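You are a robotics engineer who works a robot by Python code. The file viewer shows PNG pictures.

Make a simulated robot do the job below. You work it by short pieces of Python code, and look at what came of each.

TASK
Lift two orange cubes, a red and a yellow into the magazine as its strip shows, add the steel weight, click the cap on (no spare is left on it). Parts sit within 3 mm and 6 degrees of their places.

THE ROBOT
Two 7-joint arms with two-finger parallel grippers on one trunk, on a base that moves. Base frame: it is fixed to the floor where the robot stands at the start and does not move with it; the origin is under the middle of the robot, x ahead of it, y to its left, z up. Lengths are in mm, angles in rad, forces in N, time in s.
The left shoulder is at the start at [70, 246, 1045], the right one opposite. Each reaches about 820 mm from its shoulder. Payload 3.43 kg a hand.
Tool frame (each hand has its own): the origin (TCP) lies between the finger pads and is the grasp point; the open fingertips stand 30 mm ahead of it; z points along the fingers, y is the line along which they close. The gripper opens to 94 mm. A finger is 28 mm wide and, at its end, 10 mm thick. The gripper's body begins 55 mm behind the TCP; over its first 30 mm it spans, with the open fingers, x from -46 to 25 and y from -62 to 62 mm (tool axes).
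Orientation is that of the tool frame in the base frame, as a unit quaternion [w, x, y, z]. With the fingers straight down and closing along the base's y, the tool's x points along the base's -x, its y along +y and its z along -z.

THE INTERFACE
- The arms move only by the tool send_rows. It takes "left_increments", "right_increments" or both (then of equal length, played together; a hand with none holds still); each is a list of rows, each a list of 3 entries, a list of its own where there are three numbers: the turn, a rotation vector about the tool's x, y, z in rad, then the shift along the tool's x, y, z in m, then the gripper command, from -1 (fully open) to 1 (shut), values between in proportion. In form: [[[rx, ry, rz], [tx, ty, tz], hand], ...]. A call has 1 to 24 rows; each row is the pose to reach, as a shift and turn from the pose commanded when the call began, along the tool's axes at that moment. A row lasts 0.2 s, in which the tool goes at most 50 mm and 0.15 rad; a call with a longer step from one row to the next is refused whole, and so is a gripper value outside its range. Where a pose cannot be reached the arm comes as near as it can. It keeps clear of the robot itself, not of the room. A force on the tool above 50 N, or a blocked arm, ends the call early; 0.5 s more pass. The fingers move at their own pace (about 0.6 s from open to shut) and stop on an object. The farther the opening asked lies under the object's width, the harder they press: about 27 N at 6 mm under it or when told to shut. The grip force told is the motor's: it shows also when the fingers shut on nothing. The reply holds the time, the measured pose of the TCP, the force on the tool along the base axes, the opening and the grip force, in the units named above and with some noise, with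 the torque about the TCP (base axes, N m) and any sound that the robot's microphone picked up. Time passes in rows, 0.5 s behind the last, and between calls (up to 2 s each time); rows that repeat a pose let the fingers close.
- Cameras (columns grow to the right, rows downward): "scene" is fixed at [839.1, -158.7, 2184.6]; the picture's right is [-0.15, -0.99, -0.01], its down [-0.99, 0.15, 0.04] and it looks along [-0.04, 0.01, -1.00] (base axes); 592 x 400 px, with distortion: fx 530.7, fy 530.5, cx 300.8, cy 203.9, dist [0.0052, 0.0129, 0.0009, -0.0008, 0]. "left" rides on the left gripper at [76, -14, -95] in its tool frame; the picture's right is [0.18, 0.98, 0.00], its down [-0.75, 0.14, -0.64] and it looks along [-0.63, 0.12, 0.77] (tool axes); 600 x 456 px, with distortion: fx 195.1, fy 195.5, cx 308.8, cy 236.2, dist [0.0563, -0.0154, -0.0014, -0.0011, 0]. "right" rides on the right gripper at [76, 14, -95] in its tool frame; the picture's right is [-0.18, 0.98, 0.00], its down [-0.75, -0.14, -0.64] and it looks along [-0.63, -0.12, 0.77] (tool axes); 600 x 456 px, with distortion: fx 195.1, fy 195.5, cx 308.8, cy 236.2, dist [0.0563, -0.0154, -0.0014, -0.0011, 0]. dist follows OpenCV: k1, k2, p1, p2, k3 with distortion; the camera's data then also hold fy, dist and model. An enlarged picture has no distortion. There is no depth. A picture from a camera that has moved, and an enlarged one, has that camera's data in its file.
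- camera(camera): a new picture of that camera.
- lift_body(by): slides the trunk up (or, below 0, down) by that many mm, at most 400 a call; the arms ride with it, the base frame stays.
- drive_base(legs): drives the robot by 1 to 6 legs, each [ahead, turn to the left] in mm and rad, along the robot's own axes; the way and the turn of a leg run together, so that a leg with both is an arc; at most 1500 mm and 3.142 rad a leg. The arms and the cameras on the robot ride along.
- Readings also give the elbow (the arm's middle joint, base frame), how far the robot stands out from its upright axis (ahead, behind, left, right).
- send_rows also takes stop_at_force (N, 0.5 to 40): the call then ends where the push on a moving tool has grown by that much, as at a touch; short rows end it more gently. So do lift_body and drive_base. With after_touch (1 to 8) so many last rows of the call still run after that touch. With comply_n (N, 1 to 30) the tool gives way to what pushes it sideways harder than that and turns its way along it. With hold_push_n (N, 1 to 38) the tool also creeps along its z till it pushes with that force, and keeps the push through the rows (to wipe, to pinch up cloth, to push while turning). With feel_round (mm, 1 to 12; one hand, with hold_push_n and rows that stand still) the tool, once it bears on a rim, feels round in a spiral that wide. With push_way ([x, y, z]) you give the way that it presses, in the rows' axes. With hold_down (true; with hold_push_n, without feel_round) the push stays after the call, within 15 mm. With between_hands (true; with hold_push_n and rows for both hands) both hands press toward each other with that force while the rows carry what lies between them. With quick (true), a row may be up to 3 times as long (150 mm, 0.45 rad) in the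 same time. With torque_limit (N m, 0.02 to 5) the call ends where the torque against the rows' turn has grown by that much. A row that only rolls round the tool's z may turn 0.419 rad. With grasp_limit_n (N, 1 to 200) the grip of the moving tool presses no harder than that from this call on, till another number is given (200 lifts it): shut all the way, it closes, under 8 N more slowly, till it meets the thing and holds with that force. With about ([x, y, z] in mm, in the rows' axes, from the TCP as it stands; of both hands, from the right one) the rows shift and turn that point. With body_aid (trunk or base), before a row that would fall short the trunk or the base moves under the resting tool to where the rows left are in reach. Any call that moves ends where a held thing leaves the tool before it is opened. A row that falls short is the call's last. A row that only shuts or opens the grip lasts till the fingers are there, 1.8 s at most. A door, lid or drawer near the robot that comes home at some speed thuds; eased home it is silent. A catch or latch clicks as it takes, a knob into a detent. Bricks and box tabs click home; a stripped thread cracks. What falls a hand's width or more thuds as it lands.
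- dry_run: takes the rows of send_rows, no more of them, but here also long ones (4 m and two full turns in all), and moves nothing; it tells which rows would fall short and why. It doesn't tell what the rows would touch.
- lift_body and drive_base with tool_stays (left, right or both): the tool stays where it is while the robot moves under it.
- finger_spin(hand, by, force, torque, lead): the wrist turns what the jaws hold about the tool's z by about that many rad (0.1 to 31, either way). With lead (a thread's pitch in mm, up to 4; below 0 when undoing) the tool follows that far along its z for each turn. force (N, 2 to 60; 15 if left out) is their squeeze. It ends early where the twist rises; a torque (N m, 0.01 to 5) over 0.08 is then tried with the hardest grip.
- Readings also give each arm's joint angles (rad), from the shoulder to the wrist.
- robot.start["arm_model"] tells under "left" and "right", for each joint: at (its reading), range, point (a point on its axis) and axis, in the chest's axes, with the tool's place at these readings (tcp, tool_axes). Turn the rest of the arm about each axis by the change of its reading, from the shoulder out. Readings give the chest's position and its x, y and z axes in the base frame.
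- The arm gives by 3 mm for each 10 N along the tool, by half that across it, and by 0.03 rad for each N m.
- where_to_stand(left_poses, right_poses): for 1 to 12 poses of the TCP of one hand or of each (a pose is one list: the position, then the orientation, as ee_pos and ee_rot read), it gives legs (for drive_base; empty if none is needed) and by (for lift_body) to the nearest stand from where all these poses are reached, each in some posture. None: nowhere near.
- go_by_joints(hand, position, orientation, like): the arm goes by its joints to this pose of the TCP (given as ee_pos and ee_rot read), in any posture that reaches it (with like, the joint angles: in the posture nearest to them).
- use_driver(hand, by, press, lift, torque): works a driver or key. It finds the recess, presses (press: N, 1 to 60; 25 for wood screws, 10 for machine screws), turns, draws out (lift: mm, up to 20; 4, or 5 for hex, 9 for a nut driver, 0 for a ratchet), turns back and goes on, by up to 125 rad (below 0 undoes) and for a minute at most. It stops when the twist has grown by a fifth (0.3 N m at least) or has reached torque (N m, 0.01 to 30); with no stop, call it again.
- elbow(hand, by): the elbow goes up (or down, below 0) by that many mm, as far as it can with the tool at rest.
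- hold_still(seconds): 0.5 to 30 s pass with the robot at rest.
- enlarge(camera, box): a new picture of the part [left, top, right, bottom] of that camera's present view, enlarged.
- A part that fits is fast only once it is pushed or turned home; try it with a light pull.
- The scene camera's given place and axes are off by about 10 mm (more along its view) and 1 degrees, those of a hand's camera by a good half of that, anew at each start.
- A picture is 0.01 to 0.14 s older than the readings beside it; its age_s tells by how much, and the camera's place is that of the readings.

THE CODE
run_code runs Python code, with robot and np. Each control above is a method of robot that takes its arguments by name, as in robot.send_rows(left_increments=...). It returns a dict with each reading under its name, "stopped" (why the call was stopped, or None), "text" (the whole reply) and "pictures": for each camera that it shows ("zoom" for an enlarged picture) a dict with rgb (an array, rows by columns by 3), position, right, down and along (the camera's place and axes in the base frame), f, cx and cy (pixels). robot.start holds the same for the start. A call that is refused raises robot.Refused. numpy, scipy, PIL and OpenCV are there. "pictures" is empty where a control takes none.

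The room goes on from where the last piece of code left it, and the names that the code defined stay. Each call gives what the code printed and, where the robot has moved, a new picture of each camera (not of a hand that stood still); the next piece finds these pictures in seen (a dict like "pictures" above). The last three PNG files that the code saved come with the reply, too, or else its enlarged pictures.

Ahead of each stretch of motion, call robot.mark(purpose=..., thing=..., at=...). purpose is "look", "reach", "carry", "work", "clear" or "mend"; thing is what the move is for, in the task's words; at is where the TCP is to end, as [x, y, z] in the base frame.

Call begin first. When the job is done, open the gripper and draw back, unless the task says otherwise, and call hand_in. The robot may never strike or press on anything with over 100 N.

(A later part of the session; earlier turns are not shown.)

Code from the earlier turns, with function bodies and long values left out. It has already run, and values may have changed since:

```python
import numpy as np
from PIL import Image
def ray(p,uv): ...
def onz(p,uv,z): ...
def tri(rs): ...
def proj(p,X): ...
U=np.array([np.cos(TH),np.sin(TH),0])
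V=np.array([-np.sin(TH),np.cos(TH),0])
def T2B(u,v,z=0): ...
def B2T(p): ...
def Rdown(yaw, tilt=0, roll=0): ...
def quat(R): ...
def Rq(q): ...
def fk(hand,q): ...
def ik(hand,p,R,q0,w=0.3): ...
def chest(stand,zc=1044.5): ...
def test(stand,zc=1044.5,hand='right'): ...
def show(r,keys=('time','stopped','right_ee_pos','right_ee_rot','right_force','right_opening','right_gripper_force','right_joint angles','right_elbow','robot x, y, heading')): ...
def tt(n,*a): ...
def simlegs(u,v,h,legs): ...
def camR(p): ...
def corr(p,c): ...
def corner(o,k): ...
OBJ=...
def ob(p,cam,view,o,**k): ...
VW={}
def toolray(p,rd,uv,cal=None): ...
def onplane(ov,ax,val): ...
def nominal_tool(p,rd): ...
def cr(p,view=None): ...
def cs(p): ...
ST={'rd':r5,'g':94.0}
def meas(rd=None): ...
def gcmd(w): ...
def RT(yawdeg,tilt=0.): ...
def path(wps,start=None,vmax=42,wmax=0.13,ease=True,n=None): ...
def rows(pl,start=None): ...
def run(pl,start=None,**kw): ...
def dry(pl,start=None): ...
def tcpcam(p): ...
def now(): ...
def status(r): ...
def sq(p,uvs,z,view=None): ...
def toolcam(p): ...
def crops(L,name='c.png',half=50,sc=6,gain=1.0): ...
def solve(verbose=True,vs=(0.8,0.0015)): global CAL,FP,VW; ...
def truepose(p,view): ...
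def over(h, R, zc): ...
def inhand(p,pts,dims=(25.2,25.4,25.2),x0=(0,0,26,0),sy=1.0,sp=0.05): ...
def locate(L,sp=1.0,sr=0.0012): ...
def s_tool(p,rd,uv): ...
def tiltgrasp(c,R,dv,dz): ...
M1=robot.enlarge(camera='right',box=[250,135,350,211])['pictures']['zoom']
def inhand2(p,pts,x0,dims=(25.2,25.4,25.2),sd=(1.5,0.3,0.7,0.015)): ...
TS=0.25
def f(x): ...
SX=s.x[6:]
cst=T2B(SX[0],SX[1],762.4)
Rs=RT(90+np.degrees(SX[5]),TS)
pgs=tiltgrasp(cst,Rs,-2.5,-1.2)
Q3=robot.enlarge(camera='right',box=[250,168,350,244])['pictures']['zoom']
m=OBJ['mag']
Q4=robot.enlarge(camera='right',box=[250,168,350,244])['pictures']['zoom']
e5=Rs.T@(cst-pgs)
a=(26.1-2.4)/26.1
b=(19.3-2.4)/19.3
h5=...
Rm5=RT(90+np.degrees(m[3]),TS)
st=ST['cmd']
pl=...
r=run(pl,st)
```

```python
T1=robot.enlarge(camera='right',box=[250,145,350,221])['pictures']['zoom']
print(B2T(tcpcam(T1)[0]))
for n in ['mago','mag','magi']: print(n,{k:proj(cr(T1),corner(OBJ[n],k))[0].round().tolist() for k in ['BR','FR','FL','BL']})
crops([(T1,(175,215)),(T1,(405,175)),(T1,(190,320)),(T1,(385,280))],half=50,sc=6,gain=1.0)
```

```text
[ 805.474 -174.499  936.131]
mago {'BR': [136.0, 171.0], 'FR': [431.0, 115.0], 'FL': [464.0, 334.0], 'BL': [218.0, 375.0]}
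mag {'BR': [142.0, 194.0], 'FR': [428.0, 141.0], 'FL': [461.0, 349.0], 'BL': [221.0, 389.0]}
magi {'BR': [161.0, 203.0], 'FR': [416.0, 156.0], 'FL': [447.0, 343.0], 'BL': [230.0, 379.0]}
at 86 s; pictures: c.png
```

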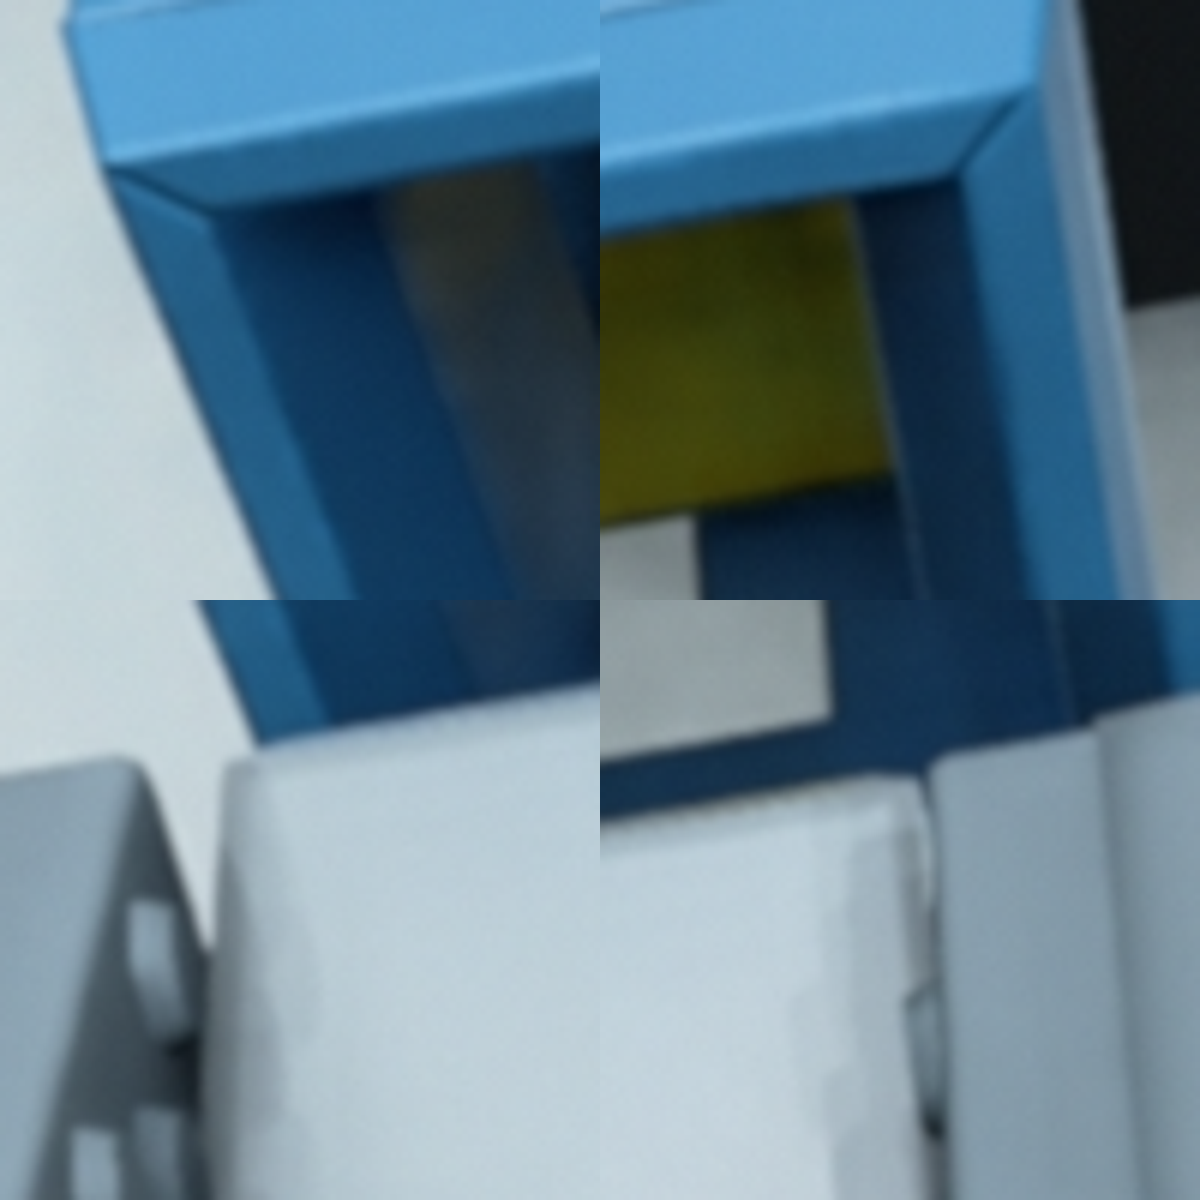

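```python
st=locate([(T1,'mago',dict(BR=(135.8,168.3))),(T1,'mag',dict(BR=(143,192.8),FR=(427.5,139.2))),(T1,'magi',dict(BR=(160.3,200.8),FR=(415.3,154.2)))])
pe=over(h5,Rm5,892.0)
print('lowest finger corner z',(pe+Rm5@np.array([14,0,30]))[2],'steel bottom',892-9.65)
pl=path([(pe+[0,0,9],Rm5,0),(pe,Rm5,0)],st,vmax=6)
print([B2T(p[0]).round(1) for p in pl])
r=run(pl,st,stop_at_force=4)
```

```text
located [ 805.45 -174.45  936.48] corr [ 0.041  0.294 -0.166 -0.     0.    -0.   ] res [ 0.4  1.2 -0.8 -0.4  0.2 -0.4  0.1  0.3  0.1 -0.6]
lowest finger corner z 887.2969165229322 steel bottom 882.35
[array([ 804.8, -174.7,  934.4]), array([ 803.8, -175. ,  930.3]), array([ 803.7, -175. ,  926.2]), array([ 803.7, -175. ,  922. ]), array([ 803.7, -175. ,  919.8])]
t 87.8 stopped None | T [ 802.4 -174.7  918.4] yaw 89.46 zT [ 0.002  0.252 -0.968] y_z 0.0002 | F [0.8, 0.1, 0.5] M [0.0, 0.0, 0.0] open 25.2 grip 27.0
  q [2.772, -0.185, -0.457, 2.072, 0.935, -0.813, -0.831] elbow [ 610. -414. 1304.] chest z 1045.9
  >> right joints allow a turn about the tool's z of: [0.873, -2.967]
at 88 s; pictures: scene, right
```

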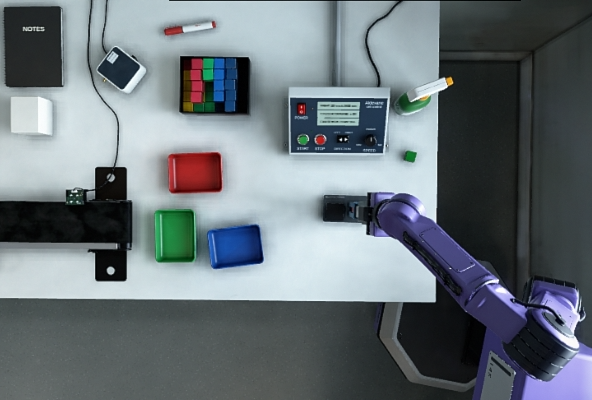

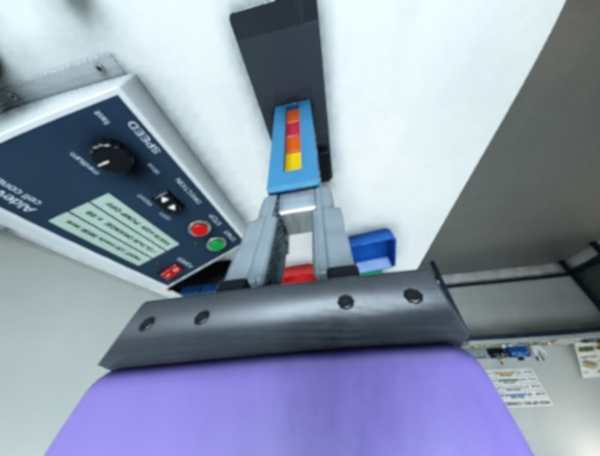

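```python
T2=robot.enlarge(camera='right',box=[250,155,350,231])['pictures']['zoom']
print(B2T(tcpcam(T2)[0]))
for n in ['mago','mag','magi']: print(n,{k:proj(cr(T2),corner(OBJ[n],k))[0].round().tolist() for k in ['BR','FR']})
crops([(T2,(160,210)),(T2,(410,165))],half=50,sc=6,gain=1.0)
```

```text
[ 801.615 -174.774  920.332]
mago {'BR': [99.0, 201.0], 'FR': [411.0, 148.0]}
mag {'BR': [105.0, 227.0], 'FR': [408.0, 176.0]}
magi {'BR': [124.0, 235.0], 'FR': [395.0, 190.0]}
at 88 s; pictures: c.png
```

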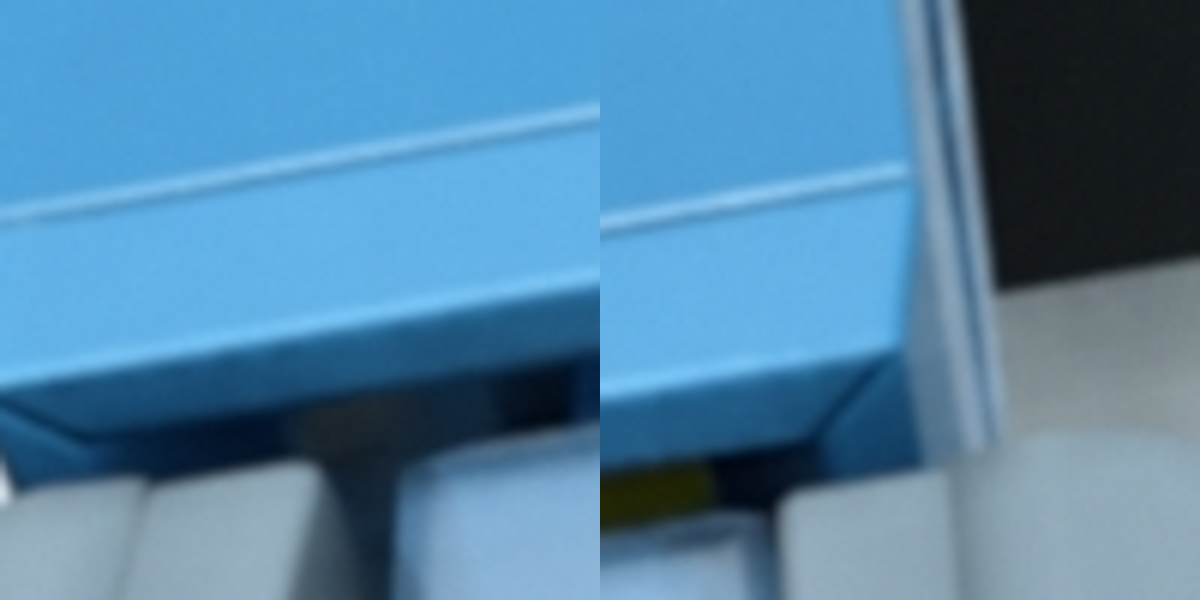

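```python
st=locate([(T2,'mago',dict(FR=(412.5,143.7))),(T2,'mag',dict(FR=(410,172.5))),(T2,'magi',dict(BR=(124.7,233.3),FR=(396.3,188.7)))])
off=B2T(st[0]+st[1]@h5[:3])-np.r_[m[:2],892.0];print('offset',off)
pe=st[0]-T2B(*off)*np.array([1,1,1.])
r=run([(pe,st[1],0),(pe,st[1],0)],st)
```

```text
located [ 801.83 -174.39  920.27] corr [-0.135  0.195  0.373 -0.    -0.     0.   ] res [ 0.2  1.1 -0.5  0.4  0.1 -0.2  0.2 -1.3]
offset [-1.862  0.64   0.46 ]
t 88.4 stopped None | T [ 803.6 -176.   919.3] yaw 89.46 zT [ 0.002  0.249 -0.968] y_z -0.0001 | F [-1.2, 0.2, 0.1] M [-0.03, -0.03, -0.02] open 25.2 grip 27.1
  q [2.77, -0.182, -0.459, 2.072, 0.934, -0.813, -0.834] elbow [ 610. -412. 1303.] chest z 1045.9
  >> right joints allow a turn about the tool's z of: [1.047, -2.967]
at 88 s; pictures: scene
```

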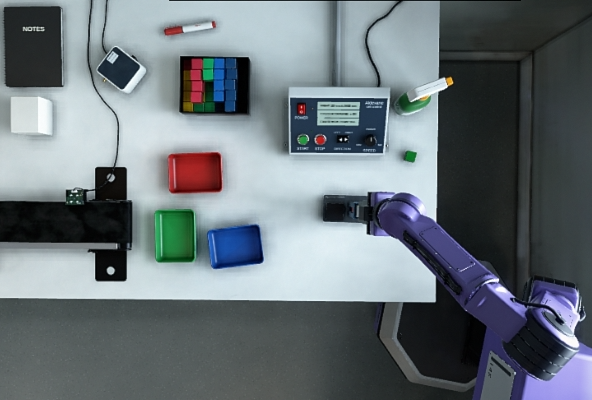

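```python
T3=robot.enlarge(camera='right',box=[250,155,350,231])['pictures']['zoom']
print(B2T(tcpcam(T3)[0]))
for n in ['mago','mag','magi']: print(n,{k:proj(cr(T3),corner(OBJ[n],k))[0].round().tolist() for k in ['BR','FR']})
crops([(T3,(150,210)),(T3,(410,165))],half=50,sc=6,gain=1.0)
```

```text
[ 803.302 -176.416  919.345]
mago {'BR': [116.0, 215.0], 'FR': [427.0, 162.0]}
mag {'BR': [122.0, 241.0], 'FR': [425.0, 190.0]}
magi {'BR': [141.0, 249.0], 'FR': [411.0, 204.0]}
at 88 s; pictures: c.png
```

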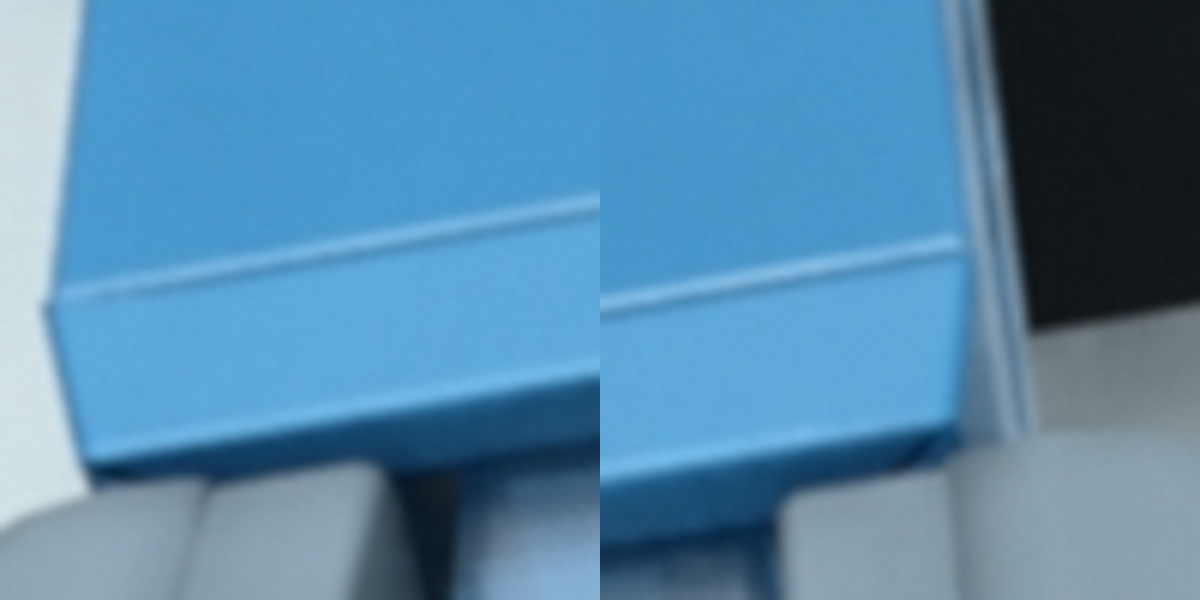

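```python
st=locate([(T3,'mago',dict(BR=(107.5,210.8),FR=(421.7,155.5))),(T3,'mag',dict(BR=(114.2,237.8),FR=(419.2,185.8)))])
off=B2T(st[0]+st[1]@h5[:3])-np.r_[m[:2],892.0];print('offset',off)
# plan the cap grip offline
print(OBJ['cap'],OBJ['capb'])
rd=ST['rd'];c=np.array(rd['chest position']);Rc=np.array(rd['chest axes']).T
q=np.array(rd['right_joint angles']);print(B2T(Rc@fk('right',q)[0]+c))
cap=OBJ['cap']
for yaw,tilt in [(0,0.7),(180,-0.7),(90,-0.7),(-90,0.7)]:
    R=RT(yaw,tilt);P=T2B(cap[0],cap[1],760)-30*R[:,2]
    for q0 in [q,np.array([2.0,0.6,0.8,1.6,-0.9,-1.3,1.2])]:
        qq,e=ik('right',Rc.T@(P-c),Rc.T@R,q0);pts=fk('right',qq)[2]
        print(yaw,tilt,round(e,1),qq.round(2),'elbow',B2T(Rc@pts[3]+c).round(),'wrist',B2T(Rc@pts[5]+c).round())
```

```text
located [ 802.77 -175.39  919.11] corr [ 0.686  0.301  0.896 -0.     0.     0.   ] res [ 0.6  0.1  0.1  1.6 -0.1 -1.1 -0.4 -0.5]
offset [-1.049 -0.397 -0.715]
[ 795.997 -107.293  766.264   -0.004   44.684] [ 796.02  -107.369  753.031   -0.003   44.656]
[ 801.863 -175.853  919.442]
0 0.7 0.0 [ 2.25 -0.17  0.    1.72  1.95  0.88 -1.04] elbow [ 619. -299. 1201.] wrist [ 654. -107.  928.]
0 0.7 0.0 [ 2.2   0.17  0.26  1.71 -1.03 -1.21  2.82] elbow [ 708. -308. 1192.] wrist [ 654. -107.  928.]
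180 -0.7 0.0 [ 2.23 -0.37 -0.16  1.71 -0.44 -0.73 -0.82] elbow [ 566. -299. 1189.] wrist [ 654. -107.  928.]
180 -0.7 0.0 [ 1.99  0.57  0.68  1.71 -1.24 -1.71 -0.13] elbow [ 805. -331. 1127.] wrist [ 654. -107.  928.]
90 -0.7 0.0 [ 1.66 -0.01 -0.43  0.57  1.01 -2.24  0.43] elbow [ 684. -260. 1044.] wrist [796.  34. 928.]
90 -0.7 0.0 [ 1.57  0.35  0.87  0.57 -0.03 -2.47  0.9 ] elbow [ 751. -283. 1028.] wrist [796.  34. 928.]
-90 0.7 0.0 [ 1.68  0.16  0.12  0.57  2.02  2.26 -1.04] elbow [ 715. -269. 1049.] wrist [796.  34. 928.]
-90 0.7 54.4 [ 1.64 -0.37 -1.08  1.07  1.49 -1.98  2.97] elbow [ 593. -256. 1051.] wrist [798. -15. 939.]
at 88 s; pictures: none, as the robot has not moved
```

```python
def boxpts(x,y,z,d=4):
    g=[np.linspace(a,b,max(2,int(abs(b-a)/d)+1)) for a,b in (x,y,z)]
    return np.stack(np.meshgrid(*g),-1).reshape(-1,3)
def handpts(w):
    P={}
    P['tip']=np.r_[boxpts((-14,14),(w/2,w/2+10.5),(0,30),2),boxpts((-14,14),(-w/2,-w/2-10.5),(0,30),2)]
    P['finger']=np.r_[boxpts((-14,14),(w/2,w/2+18),(-55,1),3),boxpts((-14,14),(-w/2,-w/2-18),(-55,1),3)]
    P['body']=np.r_[boxpts((-28,28),(-52,52),(-135,-55),7),boxpts((-47,-25),(-17,17),(-95,-55),6),boxpts((-45,45),(-45,45),(-235,-135),12)]
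    P['cam']=boxpts((25,110),(-10,38),(-130,-80),7)
    return P
BOX={'mag':((785,822.8),(-183.8,-146.1),(740,886)),'strip':((834.5,837.5),(-125,-80),(740,877)),'plate':((767,841),(-254,-76),(740,753)),'table':((555,1350),(-388,1200),(700,740)),'panel':((940,1110),(-235,25),(740,850))}
def clear(P,R,w):
    out={}
    for n,pts in handpts(w).items():
        X=P+pts@R.T;X=np.c_[X@U,X@V,X[:,2]]
        best=min((np.linalg.norm(np.maximum(np.maximum(np.array(b)[:,0]-X,X-np.array(b)[:,1]),0),axis=1).min(),k) for k,b in BOX.items())
        out[n]=(round(float(best[0]),1),best[1])
    return out
TC=1.0
Rc_=RT(180+np.degrees(cap[3]),-TC)
pgc=T2B(797,cap[1]+0.8,766.4)-30*Rc_[:,2];print(B2T(pgc),B2T(pgc+Rc_@np.array([-14,0,30])),clear(pgc,Rc_,50))
pprec=pgc+T2B(-30,0,35)
p1=st[0]+T2B(1.0,0.35,0.3);ST['g']=38
plc=path([(T2B(801,-178,945),RT(93,0.2),42),(T2B(770,-150,962),RT(120,-0.12),50),(T2B(728,-114,915),RT(160,-0.7),50),(pprec,Rc_,50)],(p1,st[1]),vmax=36)
for p in plc: print(B2T(p[0]).round(),clear(*p))
dry(plc+[(pgc,Rc_,50)],st)
```

```text
[ 771.756 -106.393  782.609] [ 789.436 -106.463  754.619] {'tip': (1.6, 'plate'), 'finger': (5.0, 'mag'), 'body': (32.8, 'table'), 'cam': (35.5, 'mag')}
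[ 803. -176.  924.] {'tip': (5.5, 'mag'), 'finger': (34.1, 'mag'), 'body': (90.0, 'mag'), 'cam': (115.2, 'mag')}
[ 802. -177.  938.] {'tip': (19.8, 'mag'), 'finger': (48.5, 'mag'), 'body': (104.4, 'mag'), 'cam': (129.6, 'mag')}
[ 800. -178.  947.] {'tip': (29.3, 'mag'), 'finger': (58.1, 'mag'), 'body': (114.0, 'mag'), 'cam': (139.3, 'mag')}
[ 795. -176.  953.] {'tip': (35.4, 'mag'), 'finger': (64.2, 'mag'), 'body': (119.9, 'mag'), 'cam': (145.1, 'mag')}
[ 788. -169.  957.] {'tip': (40.9, 'mag'), 'finger': (69.9, 'mag'), 'body': (125.3, 'mag'), 'cam': (150.4, 'mag')}
[ 781. -162.  960.] {'tip': (44.5, 'mag'), 'finger': (73.5, 'mag'), 'body': (129.3, 'mag'), 'cam': (154.6, 'mag')}
[ 774. -154.  962.] {'tip': (46.0, 'mag'), 'finger': (74.9, 'mag'), 'body': (130.5, 'mag'), 'cam': (157.5, 'mag')}
[ 768. -148.  962.] {'tip': (46.7, 'mag'), 'finger': (75.6, 'mag'), 'body': (131.2, 'mag'), 'cam': (158.6, 'mag')}
[ 761. -142.  960.] {'tip': (46.6, 'mag'), 'finger': (75.4, 'mag'), 'body': (131.0, 'mag'), 'cam': (157.9, 'mag')}
[ 753. -136.  956.] {'tip': (46.2, 'mag'), 'finger': (74.9, 'mag'), 'body': (130.5, 'mag'), 'cam': (156.7, 'mag')}
[ 746. -131.  951.] {'tip': (45.9, 'mag'), 'finger': (74.5, 'mag'), 'body': (129.7, 'mag'), 'cam': (155.3, 'mag')}
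[ 739. -126.  944.] {'tip': (46.3, 'mag'), 'finger': (74.2, 'mag'), 'body': (128.7, 'mag'), 'cam': (153.8, 'mag')}
[ 734. -121.  936.] {'tip': (47.6, 'mag'), 'finger': (74.4, 'mag'), 'body': (127.0, 'mag'), 'cam': (151.9, 'mag')}
[ 730. -117.  926.] {'tip': (46.6, 'mag'), 'finger': (72.8, 'mag'), 'body': (124.0, 'mag'), 'cam': (149.1, 'mag')}
[ 728. -114.  916.] {'tip': (40.9, 'mag'), 'finger': (67.2, 'mag'), 'body': (119.4, 'mag'), 'cam': (144.4, 'mag')}
[ 729. -112.  901.] {'tip': (33.4, 'mag'), 'finger': (58.2, 'mag'), 'body': (109.9, 'mag'), 'cam': (134.7, 'mag')}
[ 732. -110.  877.] {'tip': (27.4, 'mag'), 'finger': (49.1, 'mag'), 'body': (94.8, 'mag'), 'cam': (118.0, 'mag')}
[ 735. -108.  852.] {'tip': (21.1, 'mag'), 'finger': (44.0, 'mag'), 'body': (82.6, 'mag'), 'cam': (101.3, 'mag')}
[ 739. -107.  833.] {'tip': (15.6, 'mag'), 'finger': (39.3, 'mag'), 'body': (77.2, 'mag'), 'cam': (89.1, 'mag')}
[ 741. -107.  821.] {'tip': (12.3, 'mag'), 'finger': (36.1, 'mag'), 'body': (72.3, 'table'), 'cam': (82.0, 'mag')}
[ 742. -106.  818.] {'tip': (11.3, 'mag'), 'finger': (35.0, 'mag'), 'body': (67.8, 'table'), 'cam': (79.6, 'mag')}
22 rows; dry: every row is in reach
at 88 s; pictures: scene
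```

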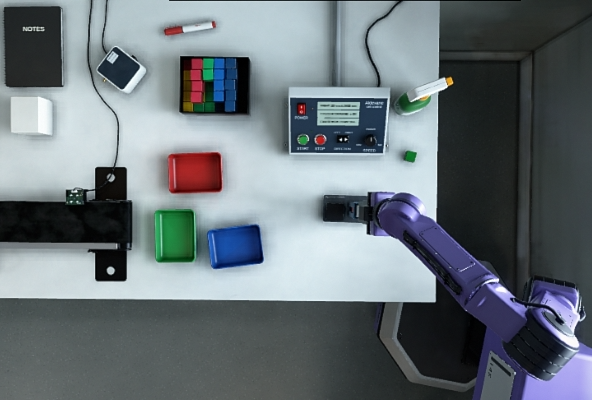

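```python
robot.mark(purpose='clear',thing='steel weight',at=T2B(801,-178,945).tolist())
r=run([(p1,st[1],0),(p1,st[1],0),(p1,st[1],38),(p1,st[1],38)],st)
W1=robot.enlarge(camera='right',box=[230,95,370,245])['pictures']['zoom']
```

```text
t 89.5 stopped None | T [ 804.3 -176.5  918.4] yaw 89.48 zT [-0.     0.249 -0.969] y_z 0.0027 | F [0.8, -1.0, 0.3] M [-0.03, 0.01, 0.02] open 38.5 grip 0.1
  q [2.768, -0.178, -0.463, 2.07, 0.932, -0.815, -0.834] elbow [ 611. -412. 1301.] chest z 1045.9
  >> right joints allow a turn about the tool's z of: [1.047, -2.967]
at 90 s; pictures: scene, right, 197_zoom.png
```

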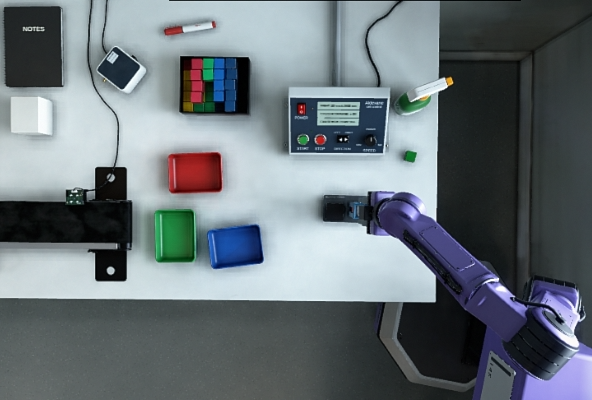

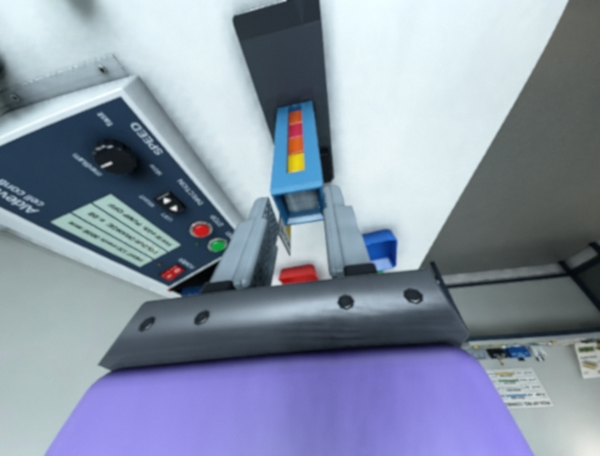

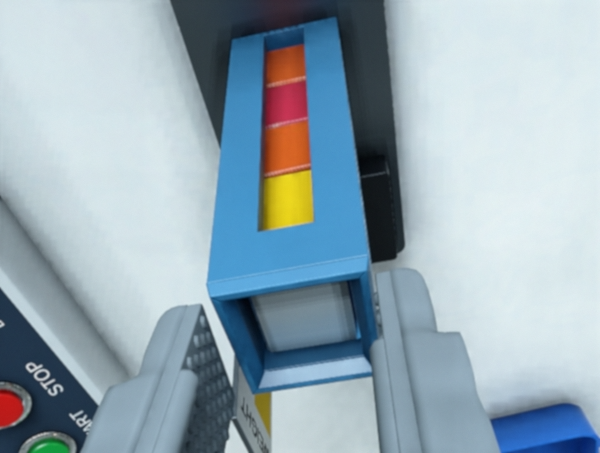

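```python
robot.mark(purpose='reach',thing='cap',at=pgc.tolist())
r=run(plc,(p1,st[1]))
```

```text
t 94.3 stopped None | T [ 744.  -107.   817.9] yaw -180.23 zT [ 0.845 -0.002 -0.534] y_z -0.0029 | F [0.0, 0.8, -0.4] M [-0.02, -0.02, -0.02] open 49.2 grip 0.0
  q [2.231, -0.223, 0.154, 1.695, -0.808, -1.325, -0.202] elbow [ 599. -297. 1194.] chest z 1045.7
  >> right joints allow a turn about the tool's z of: [0.524, -3.142]
at 94 s; pictures: scene, right
```

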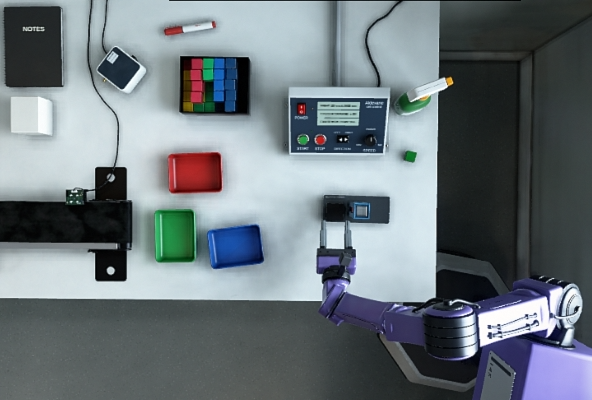

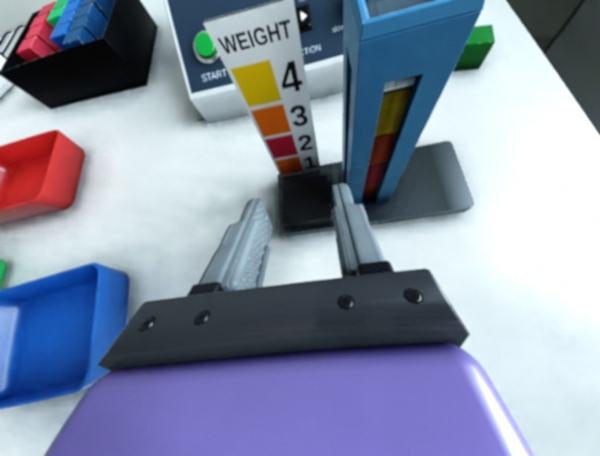

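```python
X1=robot.enlarge(camera='right',box=[235,120,375,226])['pictures']['zoom']
X2=robot.enlarge(camera='scene',box=[310,185,400,246])['pictures']['zoom']
print(B2T(tcpcam(X1)[0]))
for n in ['cap','capb','magb']: print(n,{k:proj(cr(X1),corner(OBJ[n],k))[0].round().tolist() for k in ['BR','FR','FL','BL']})
```

```text
[ 745.63  -105.982  817.823]
cap {'BR': [395.0, 240.0], 'FR': [421.0, 421.0], 'FL': [216.0, 452.0], 'BL': [205.0, 274.0]}
capb {'BR': [399.0, 272.0], 'FR': [424.0, 443.0], 'FL': [231.0, 471.0], 'BL': [220.0, 303.0]}
magb {'BR': [625.0, 217.0], 'FR': [659.0, 360.0], 'FL': [488.0, 385.0], 'BL': [465.0, 243.0]}
at 94 s; pictures: 201_zoom.png, 202_zoom.png
```

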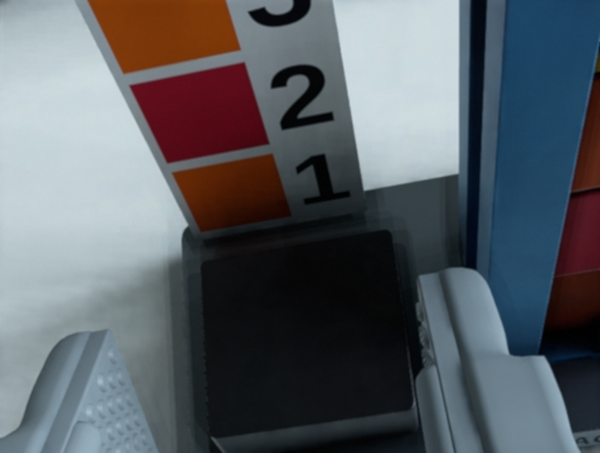

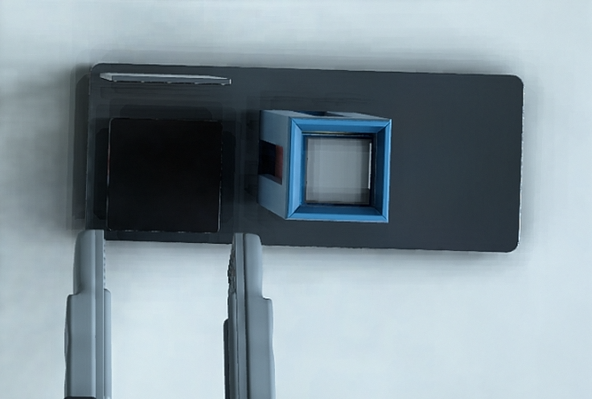

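```python
X3=robot.enlarge(camera='right',box=[258,160,358,236])['pictures']['zoom']
X4=robot.enlarge(camera='right',box=[345,0,505,121])['pictures']['zoom']
X5=robot.enlarge(camera='right',box=[335,150,435,226])['pictures']['zoom']
for n in ['cap','capb']: print(n,{k:proj(cr(X3),corner(OBJ[n],k))[0].round().tolist() for k in ['BR','FR','FL','BL']})
for n in ['mag','mago','magi']: print(n,{k:proj(cr(X4),corner(OBJ[n],k))[0].round().tolist() for k in ['FR','FL']})
for n in ['magb']: print(n,{k:proj(cr(X5),corner(OBJ[n],k))[0].round().tolist() for k in ['FR','FL']})
def gam(p,name,g=0.55): Image.fromarray(np.clip((p['rgb']/255.)**g*255,0,255).astype(np.uint8)).resize((p['rgb'].shape[1]*2,p['rgb'].shape[0]*2),Image.BICUBIC).save(name)
gam(X3,'x3.png');gam(X4,'x4.png',0.8);gam(X5,'x5.png')
```

```text
cap {'BR': [415.0, 101.0], 'FR': [452.0, 353.0], 'FL': [165.0, 395.0], 'BL': [150.0, 147.0]}
capb {'BR': [421.0, 145.0], 'FR': [455.0, 383.0], 'FL': [187.0, 422.0], 'BL': [171.0, 187.0]}
mag {'FR': [538.0, 20.0], 'FL': [82.0, 132.0]}
mago {'FR': [521.0, 84.0], 'FL': [71.0, 191.0]}
magi {'FR': [507.0, 13.0], 'FL': [100.0, 114.0]}
magb {'FR': [327.0, 326.0], 'FL': [88.0, 360.0]}
at 94 s; pictures: x3.png, x4.png, x5.png
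```

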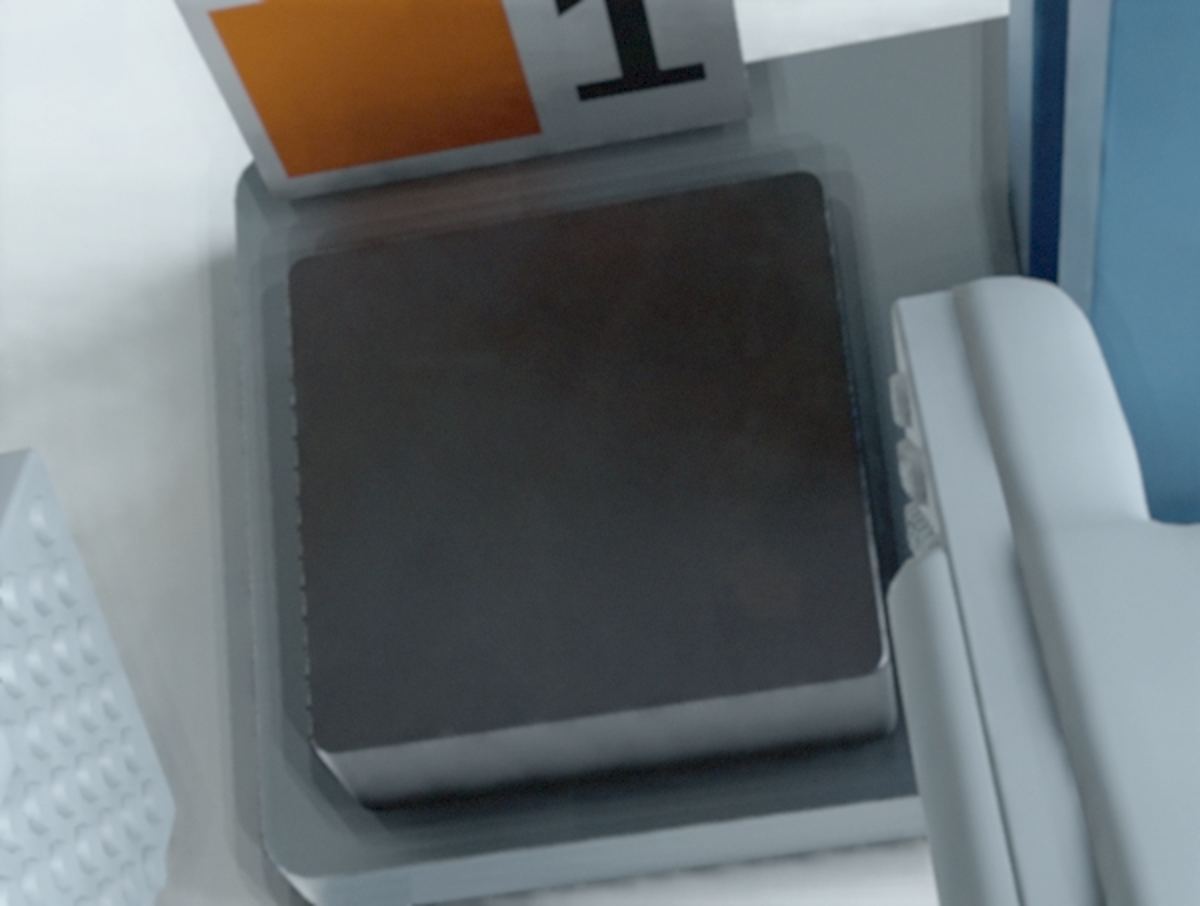

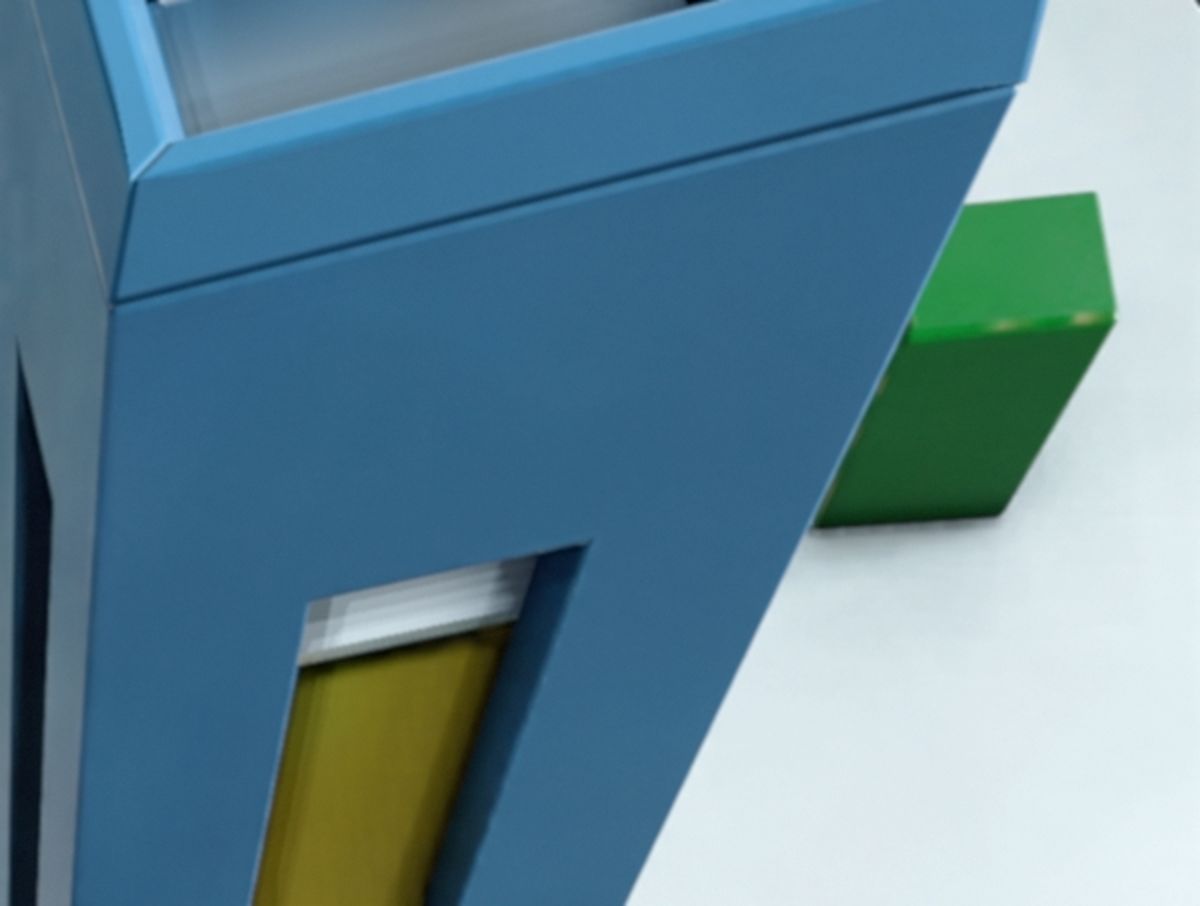

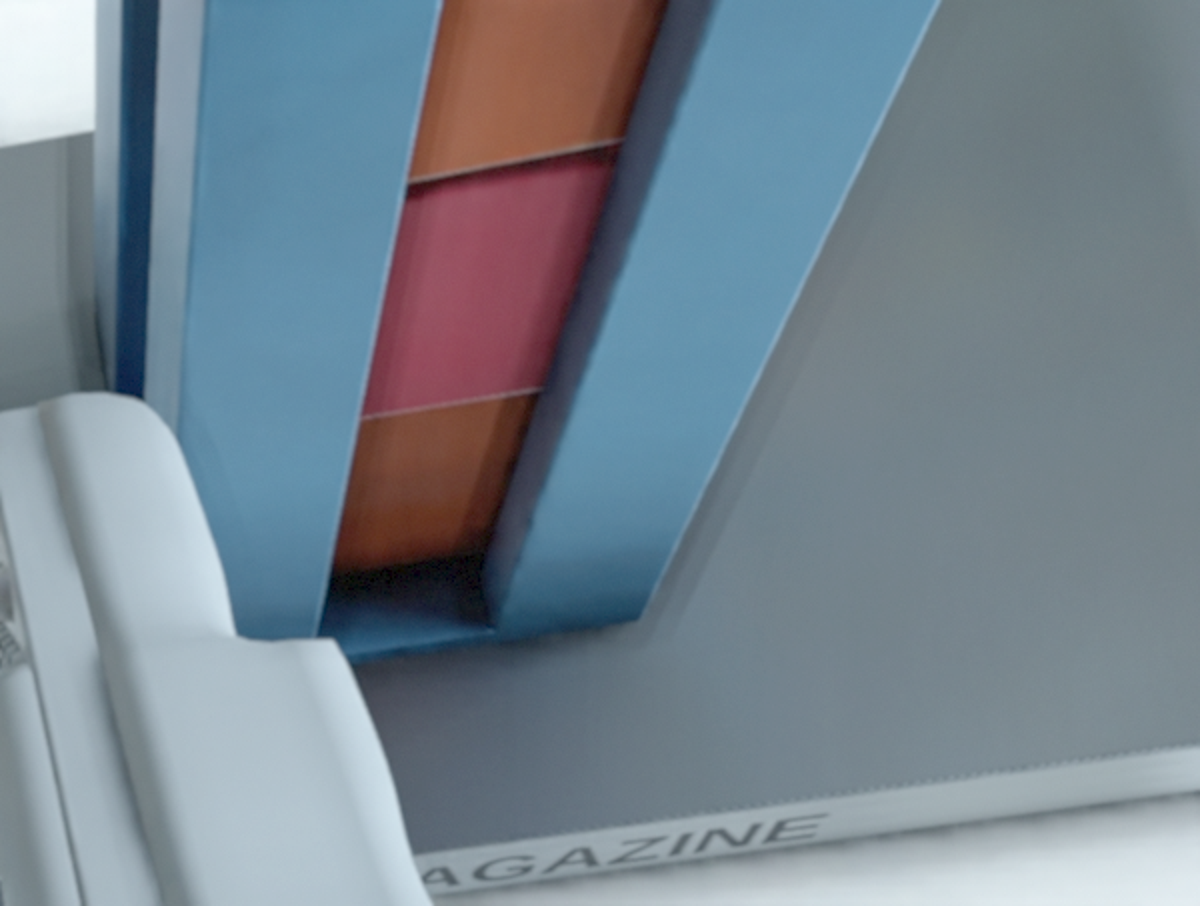

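```python
ob(X3,'r',12,'cap',BR=(410.5,84),FR=(442,334),FL=(156.5,377.5),BL=(143.5,130.5))
ob(X3,'r',12,'capb',FR=(449,367.5),FL=(180,406))
ob(X4,'r',12,'mag',FL=(66.5,90));ob(X4,'r',12,'magi',FL=(85,71));ob(X4,'r',12,'mago',FL=(56.5,151.5),FR=(511,42))
ob(X5,'r',12,'magb',FR=(320.5,309.5))
ob(M1,'r',13,'mago',BR=(90,100),FR=(410,36));ob(M1,'r',13,'mag',BR=(100,134),FR=(408,73),FL=(436,247));ob(M1,'r',13,'magi',BR=(120,140),FR=(395,86),FL=(422,243))
solve(vs=(1.0,0.0015));print(VW[12])
st=truepose(X3,12);print(B2T(st[0]))
```

```text
cal {'r': array([ 6.706, -0.921, -0.298,  0.002, -0.001, -0.002]), 's': array([ 9.039,  3.742, 24.884,  0.02 , -0.004, -0.009])} sd [0.239 0.429 1.2   0.001 0.001 0.002] FP [ 14.06   47.87   29.573 -44.735]
mag [ 804.3 -164.7  886.7] yaw -0.7 size 36.1 sd [0.5 0.7 1. ]
magb [ 804.4 -164.7  752.8] yaw -0.8 size 37.6 sd [0.5 0.7 1. ]
yel [ 823.5 -234.6  778. ] yaw -0.9 size 25.5 sd [0.5 0.8 1.1]
steel [ 784.  -214.3  771.7] yaw -0.7 size 26.1 sd [0.5 0.8 1.1]
o1 [ 763.8 -299.3  765.7] yaw -12.5 size 25.3 sd [0.6 0.8 1. ]
red [694.6 -74.9 765.8] yaw -18.9 size 25.3 sd [0.6 0.7 1. ]
cap [ 796.5 -107.2  766.3] yaw -0.4 size 44.6 sd [0.6 0.7 1. ]
far [1197.7 -300.3  765.8] yaw 7.1 size 25.2 sd [1.  1.4 1. ]
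o1b [ 763.7 -299.3  740.4] yaw -12.5 size 25.3 sd [0.6 0.8 1.1]
magi [ 804.2 -164.7  886.7] yaw -0.7 size 32.6 sd [0.5 0.7 1. ]
mago [ 804.3 -164.7  882.7] yaw -0.7 size 37.6 sd [0.5 0.7 1. ]
magw [ 804.3 -164.7  882.9] yaw -0.7 size 27.5 sd [0.5 0.7 1.1]
capb [ 796.5 -107.3  753. ] yaw -0.4 size 44.6 sd [0.6 0.7 1.1]
farb [1197.7 -300.3  740.7] yaw 7.1 size 25.2 sd [1.  1.4 1.1]
rms 1.0121246976386118 fingers [[0.1, 0.6], [1.0, 1.2], [-0.3, -2.7], [2.6, 0.3], [-0.0, -1.2], [-1.5, 0.4]]
(5, 'cap', 'FL') [ 4.5 -0.7]
(6, 'magb', 'FR') [-3.4 -5. ]
(10, 'cap', 'BL') [-4.9 -3.2]
[ 1.141  1.914  0.414 -0.    -0.    -0.   ]
[ 743.837 -106.738  816.698]
at 94 s; pictures: none, as the robot has not moved
```

```python
cap=OBJ['cap'];m=OBJ['mag']
Rc_=RT(180+np.degrees(cap[3]),-TC)
pgc=T2B(797.3,cap[1]+0.2,766.6)-30*Rc_[:,2]
print(B2T(pgc),B2T(pgc+Rc_@np.array([-14,0,30])))
pl=path([(pgc+T2B(-12,0,16),Rc_,50),(pgc,Rc_,50)],st,vmax=9)
r=run(pl,st,stop_at_force=4)
```

```text
[ 772.057 -106.801  782.809] [ 789.736 -106.934  754.819]
t 96.8 stopped None | T [ 773.1 -106.1  783.8] yaw -180.69 zT [ 0.839 -0.008 -0.544] y_z -0.0041 | F [0.8, 0.2, -1.1] M [0.0, 0.0, 0.02] open 49.2 grip 0.1
  q [2.126, -0.127, 0.14, 1.651, -0.927, -1.321, -0.152] elbow [ 633. -283. 1171.] chest z 1044.2
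  >> right joints allow a turn about the tool's z of: [1.222, -3.142]
at 97 s; pictures: scene, right
```

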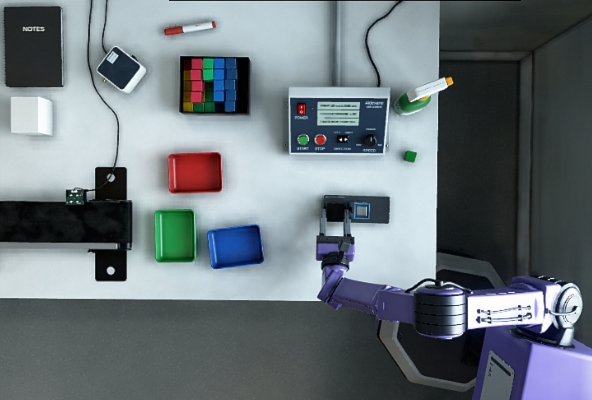

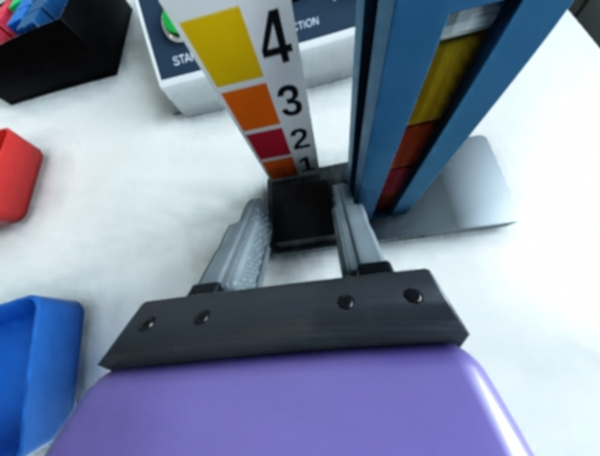

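```python
Y1=robot.enlarge(camera='right',box=[235,145,375,251])['pictures']['zoom']
print(B2T(tcpcam(Y1)[0]))
for n in ['cap','capb']: print(n,{k:proj(cr(Y1),corner(OBJ[n],k))[0].round().tolist() for k in ['BR','FR','FL','BL']})
gam(Y1,'y1.png')
```

```text
[ 773.534 -106.192  785.063]
cap {'BR': [398.0, 155.0], 'FR': [434.0, 391.0], 'FL': [172.0, 429.0], 'BL': [159.0, 198.0]}
capb {'BR': [403.0, 193.0], 'FR': [436.0, 411.0], 'FL': [195.0, 446.0], 'BL': [182.0, 231.0]}
at 97 s; pictures: y1.png
```

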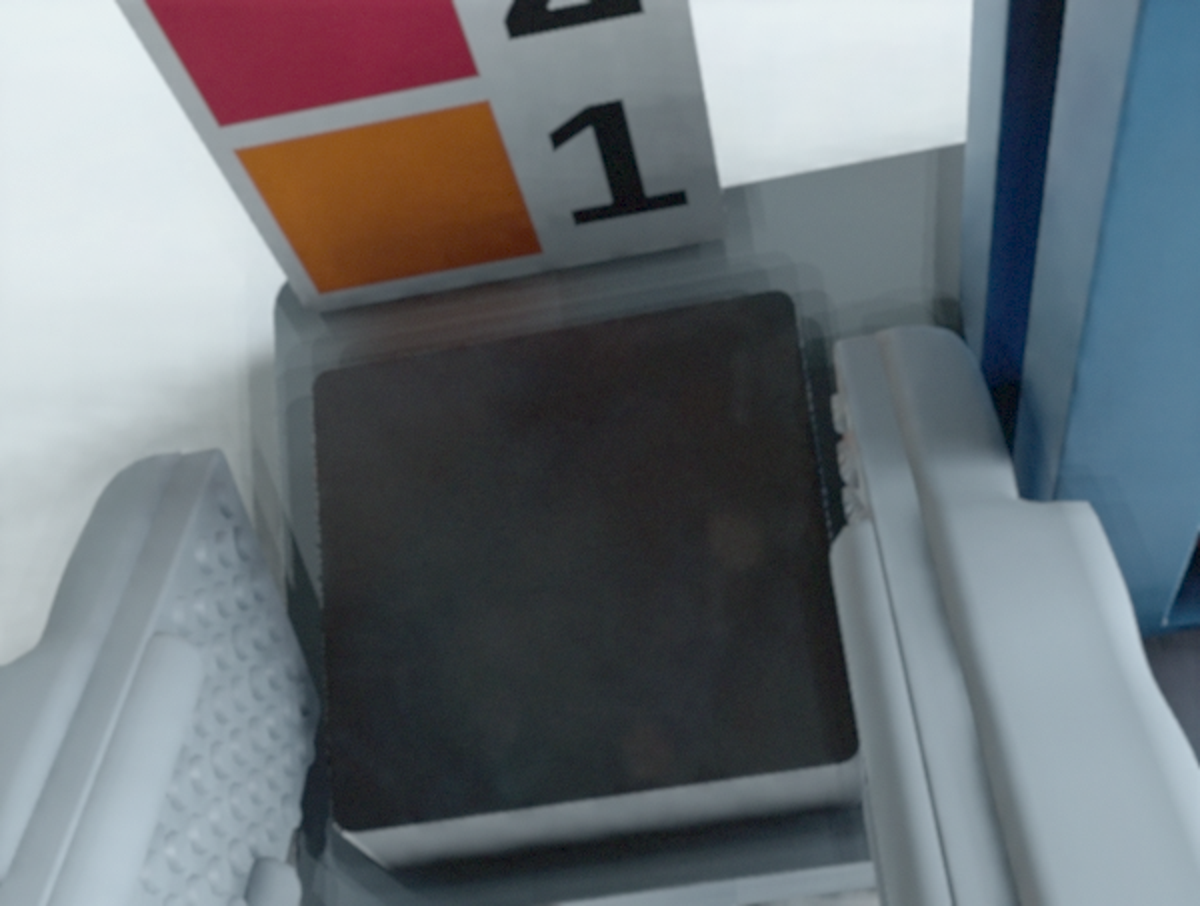

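```python
st=locate([(Y1,'cap',dict(BR=(396.5,143.5),FR=(430.5,380),FL=(167,416.5),BL=(156.5,187))),(Y1,'capb',dict(FL=(192.5,435)))])
low=B2T(st[0]+st[1]@np.array([-14,0,30]));print('lowest corner',low)
dz=min(0,754.6-low[2]);pc=st[0]+np.array([0,0,dz]);print(dz)
r=run([(pc,st[1],50),(pc,st[1],0)] if dz<-0.5 else [(st[0],st[1],0)],st)
Y2=robot.enlarge(camera='right',box=[235,145,375,251])['pictures']['zoom']
gam(Y2,'y2.png');print(B2T(tcpcam(Y2)[0]))
```

```text
located [ 771.78 -106.33  784.  ] corr [ 0.5    1.88   0.461 -0.     0.    -0.001] res [-1.4  0.2  0.7 -1.2  1.2  1.  -0.3  0.2 -0.2  0.6]
lowest corner [ 789.45  -106.478  756.   ]
-1.3995071582709215
t 97.5 stopped None | T [ 772.4 -105.6  782. ] yaw -180.79 zT [ 0.839 -0.009 -0.544] y_z -0.0051 | F [0.3, 0.0, 3.1] M [-0.08, -0.11, 0.0] open 44.3 grip 27.0
  q [2.122, -0.127, 0.14, 1.648, -0.927, -1.319, -0.154] elbow [ 630. -282. 1172.] chest z 1044.3
  >> right joints allow a turn about the tool's z of: [1.222, -3.142]
[ 773.387 -105.485  783.847]
at 98 s; pictures: scene, right, y2.png
```

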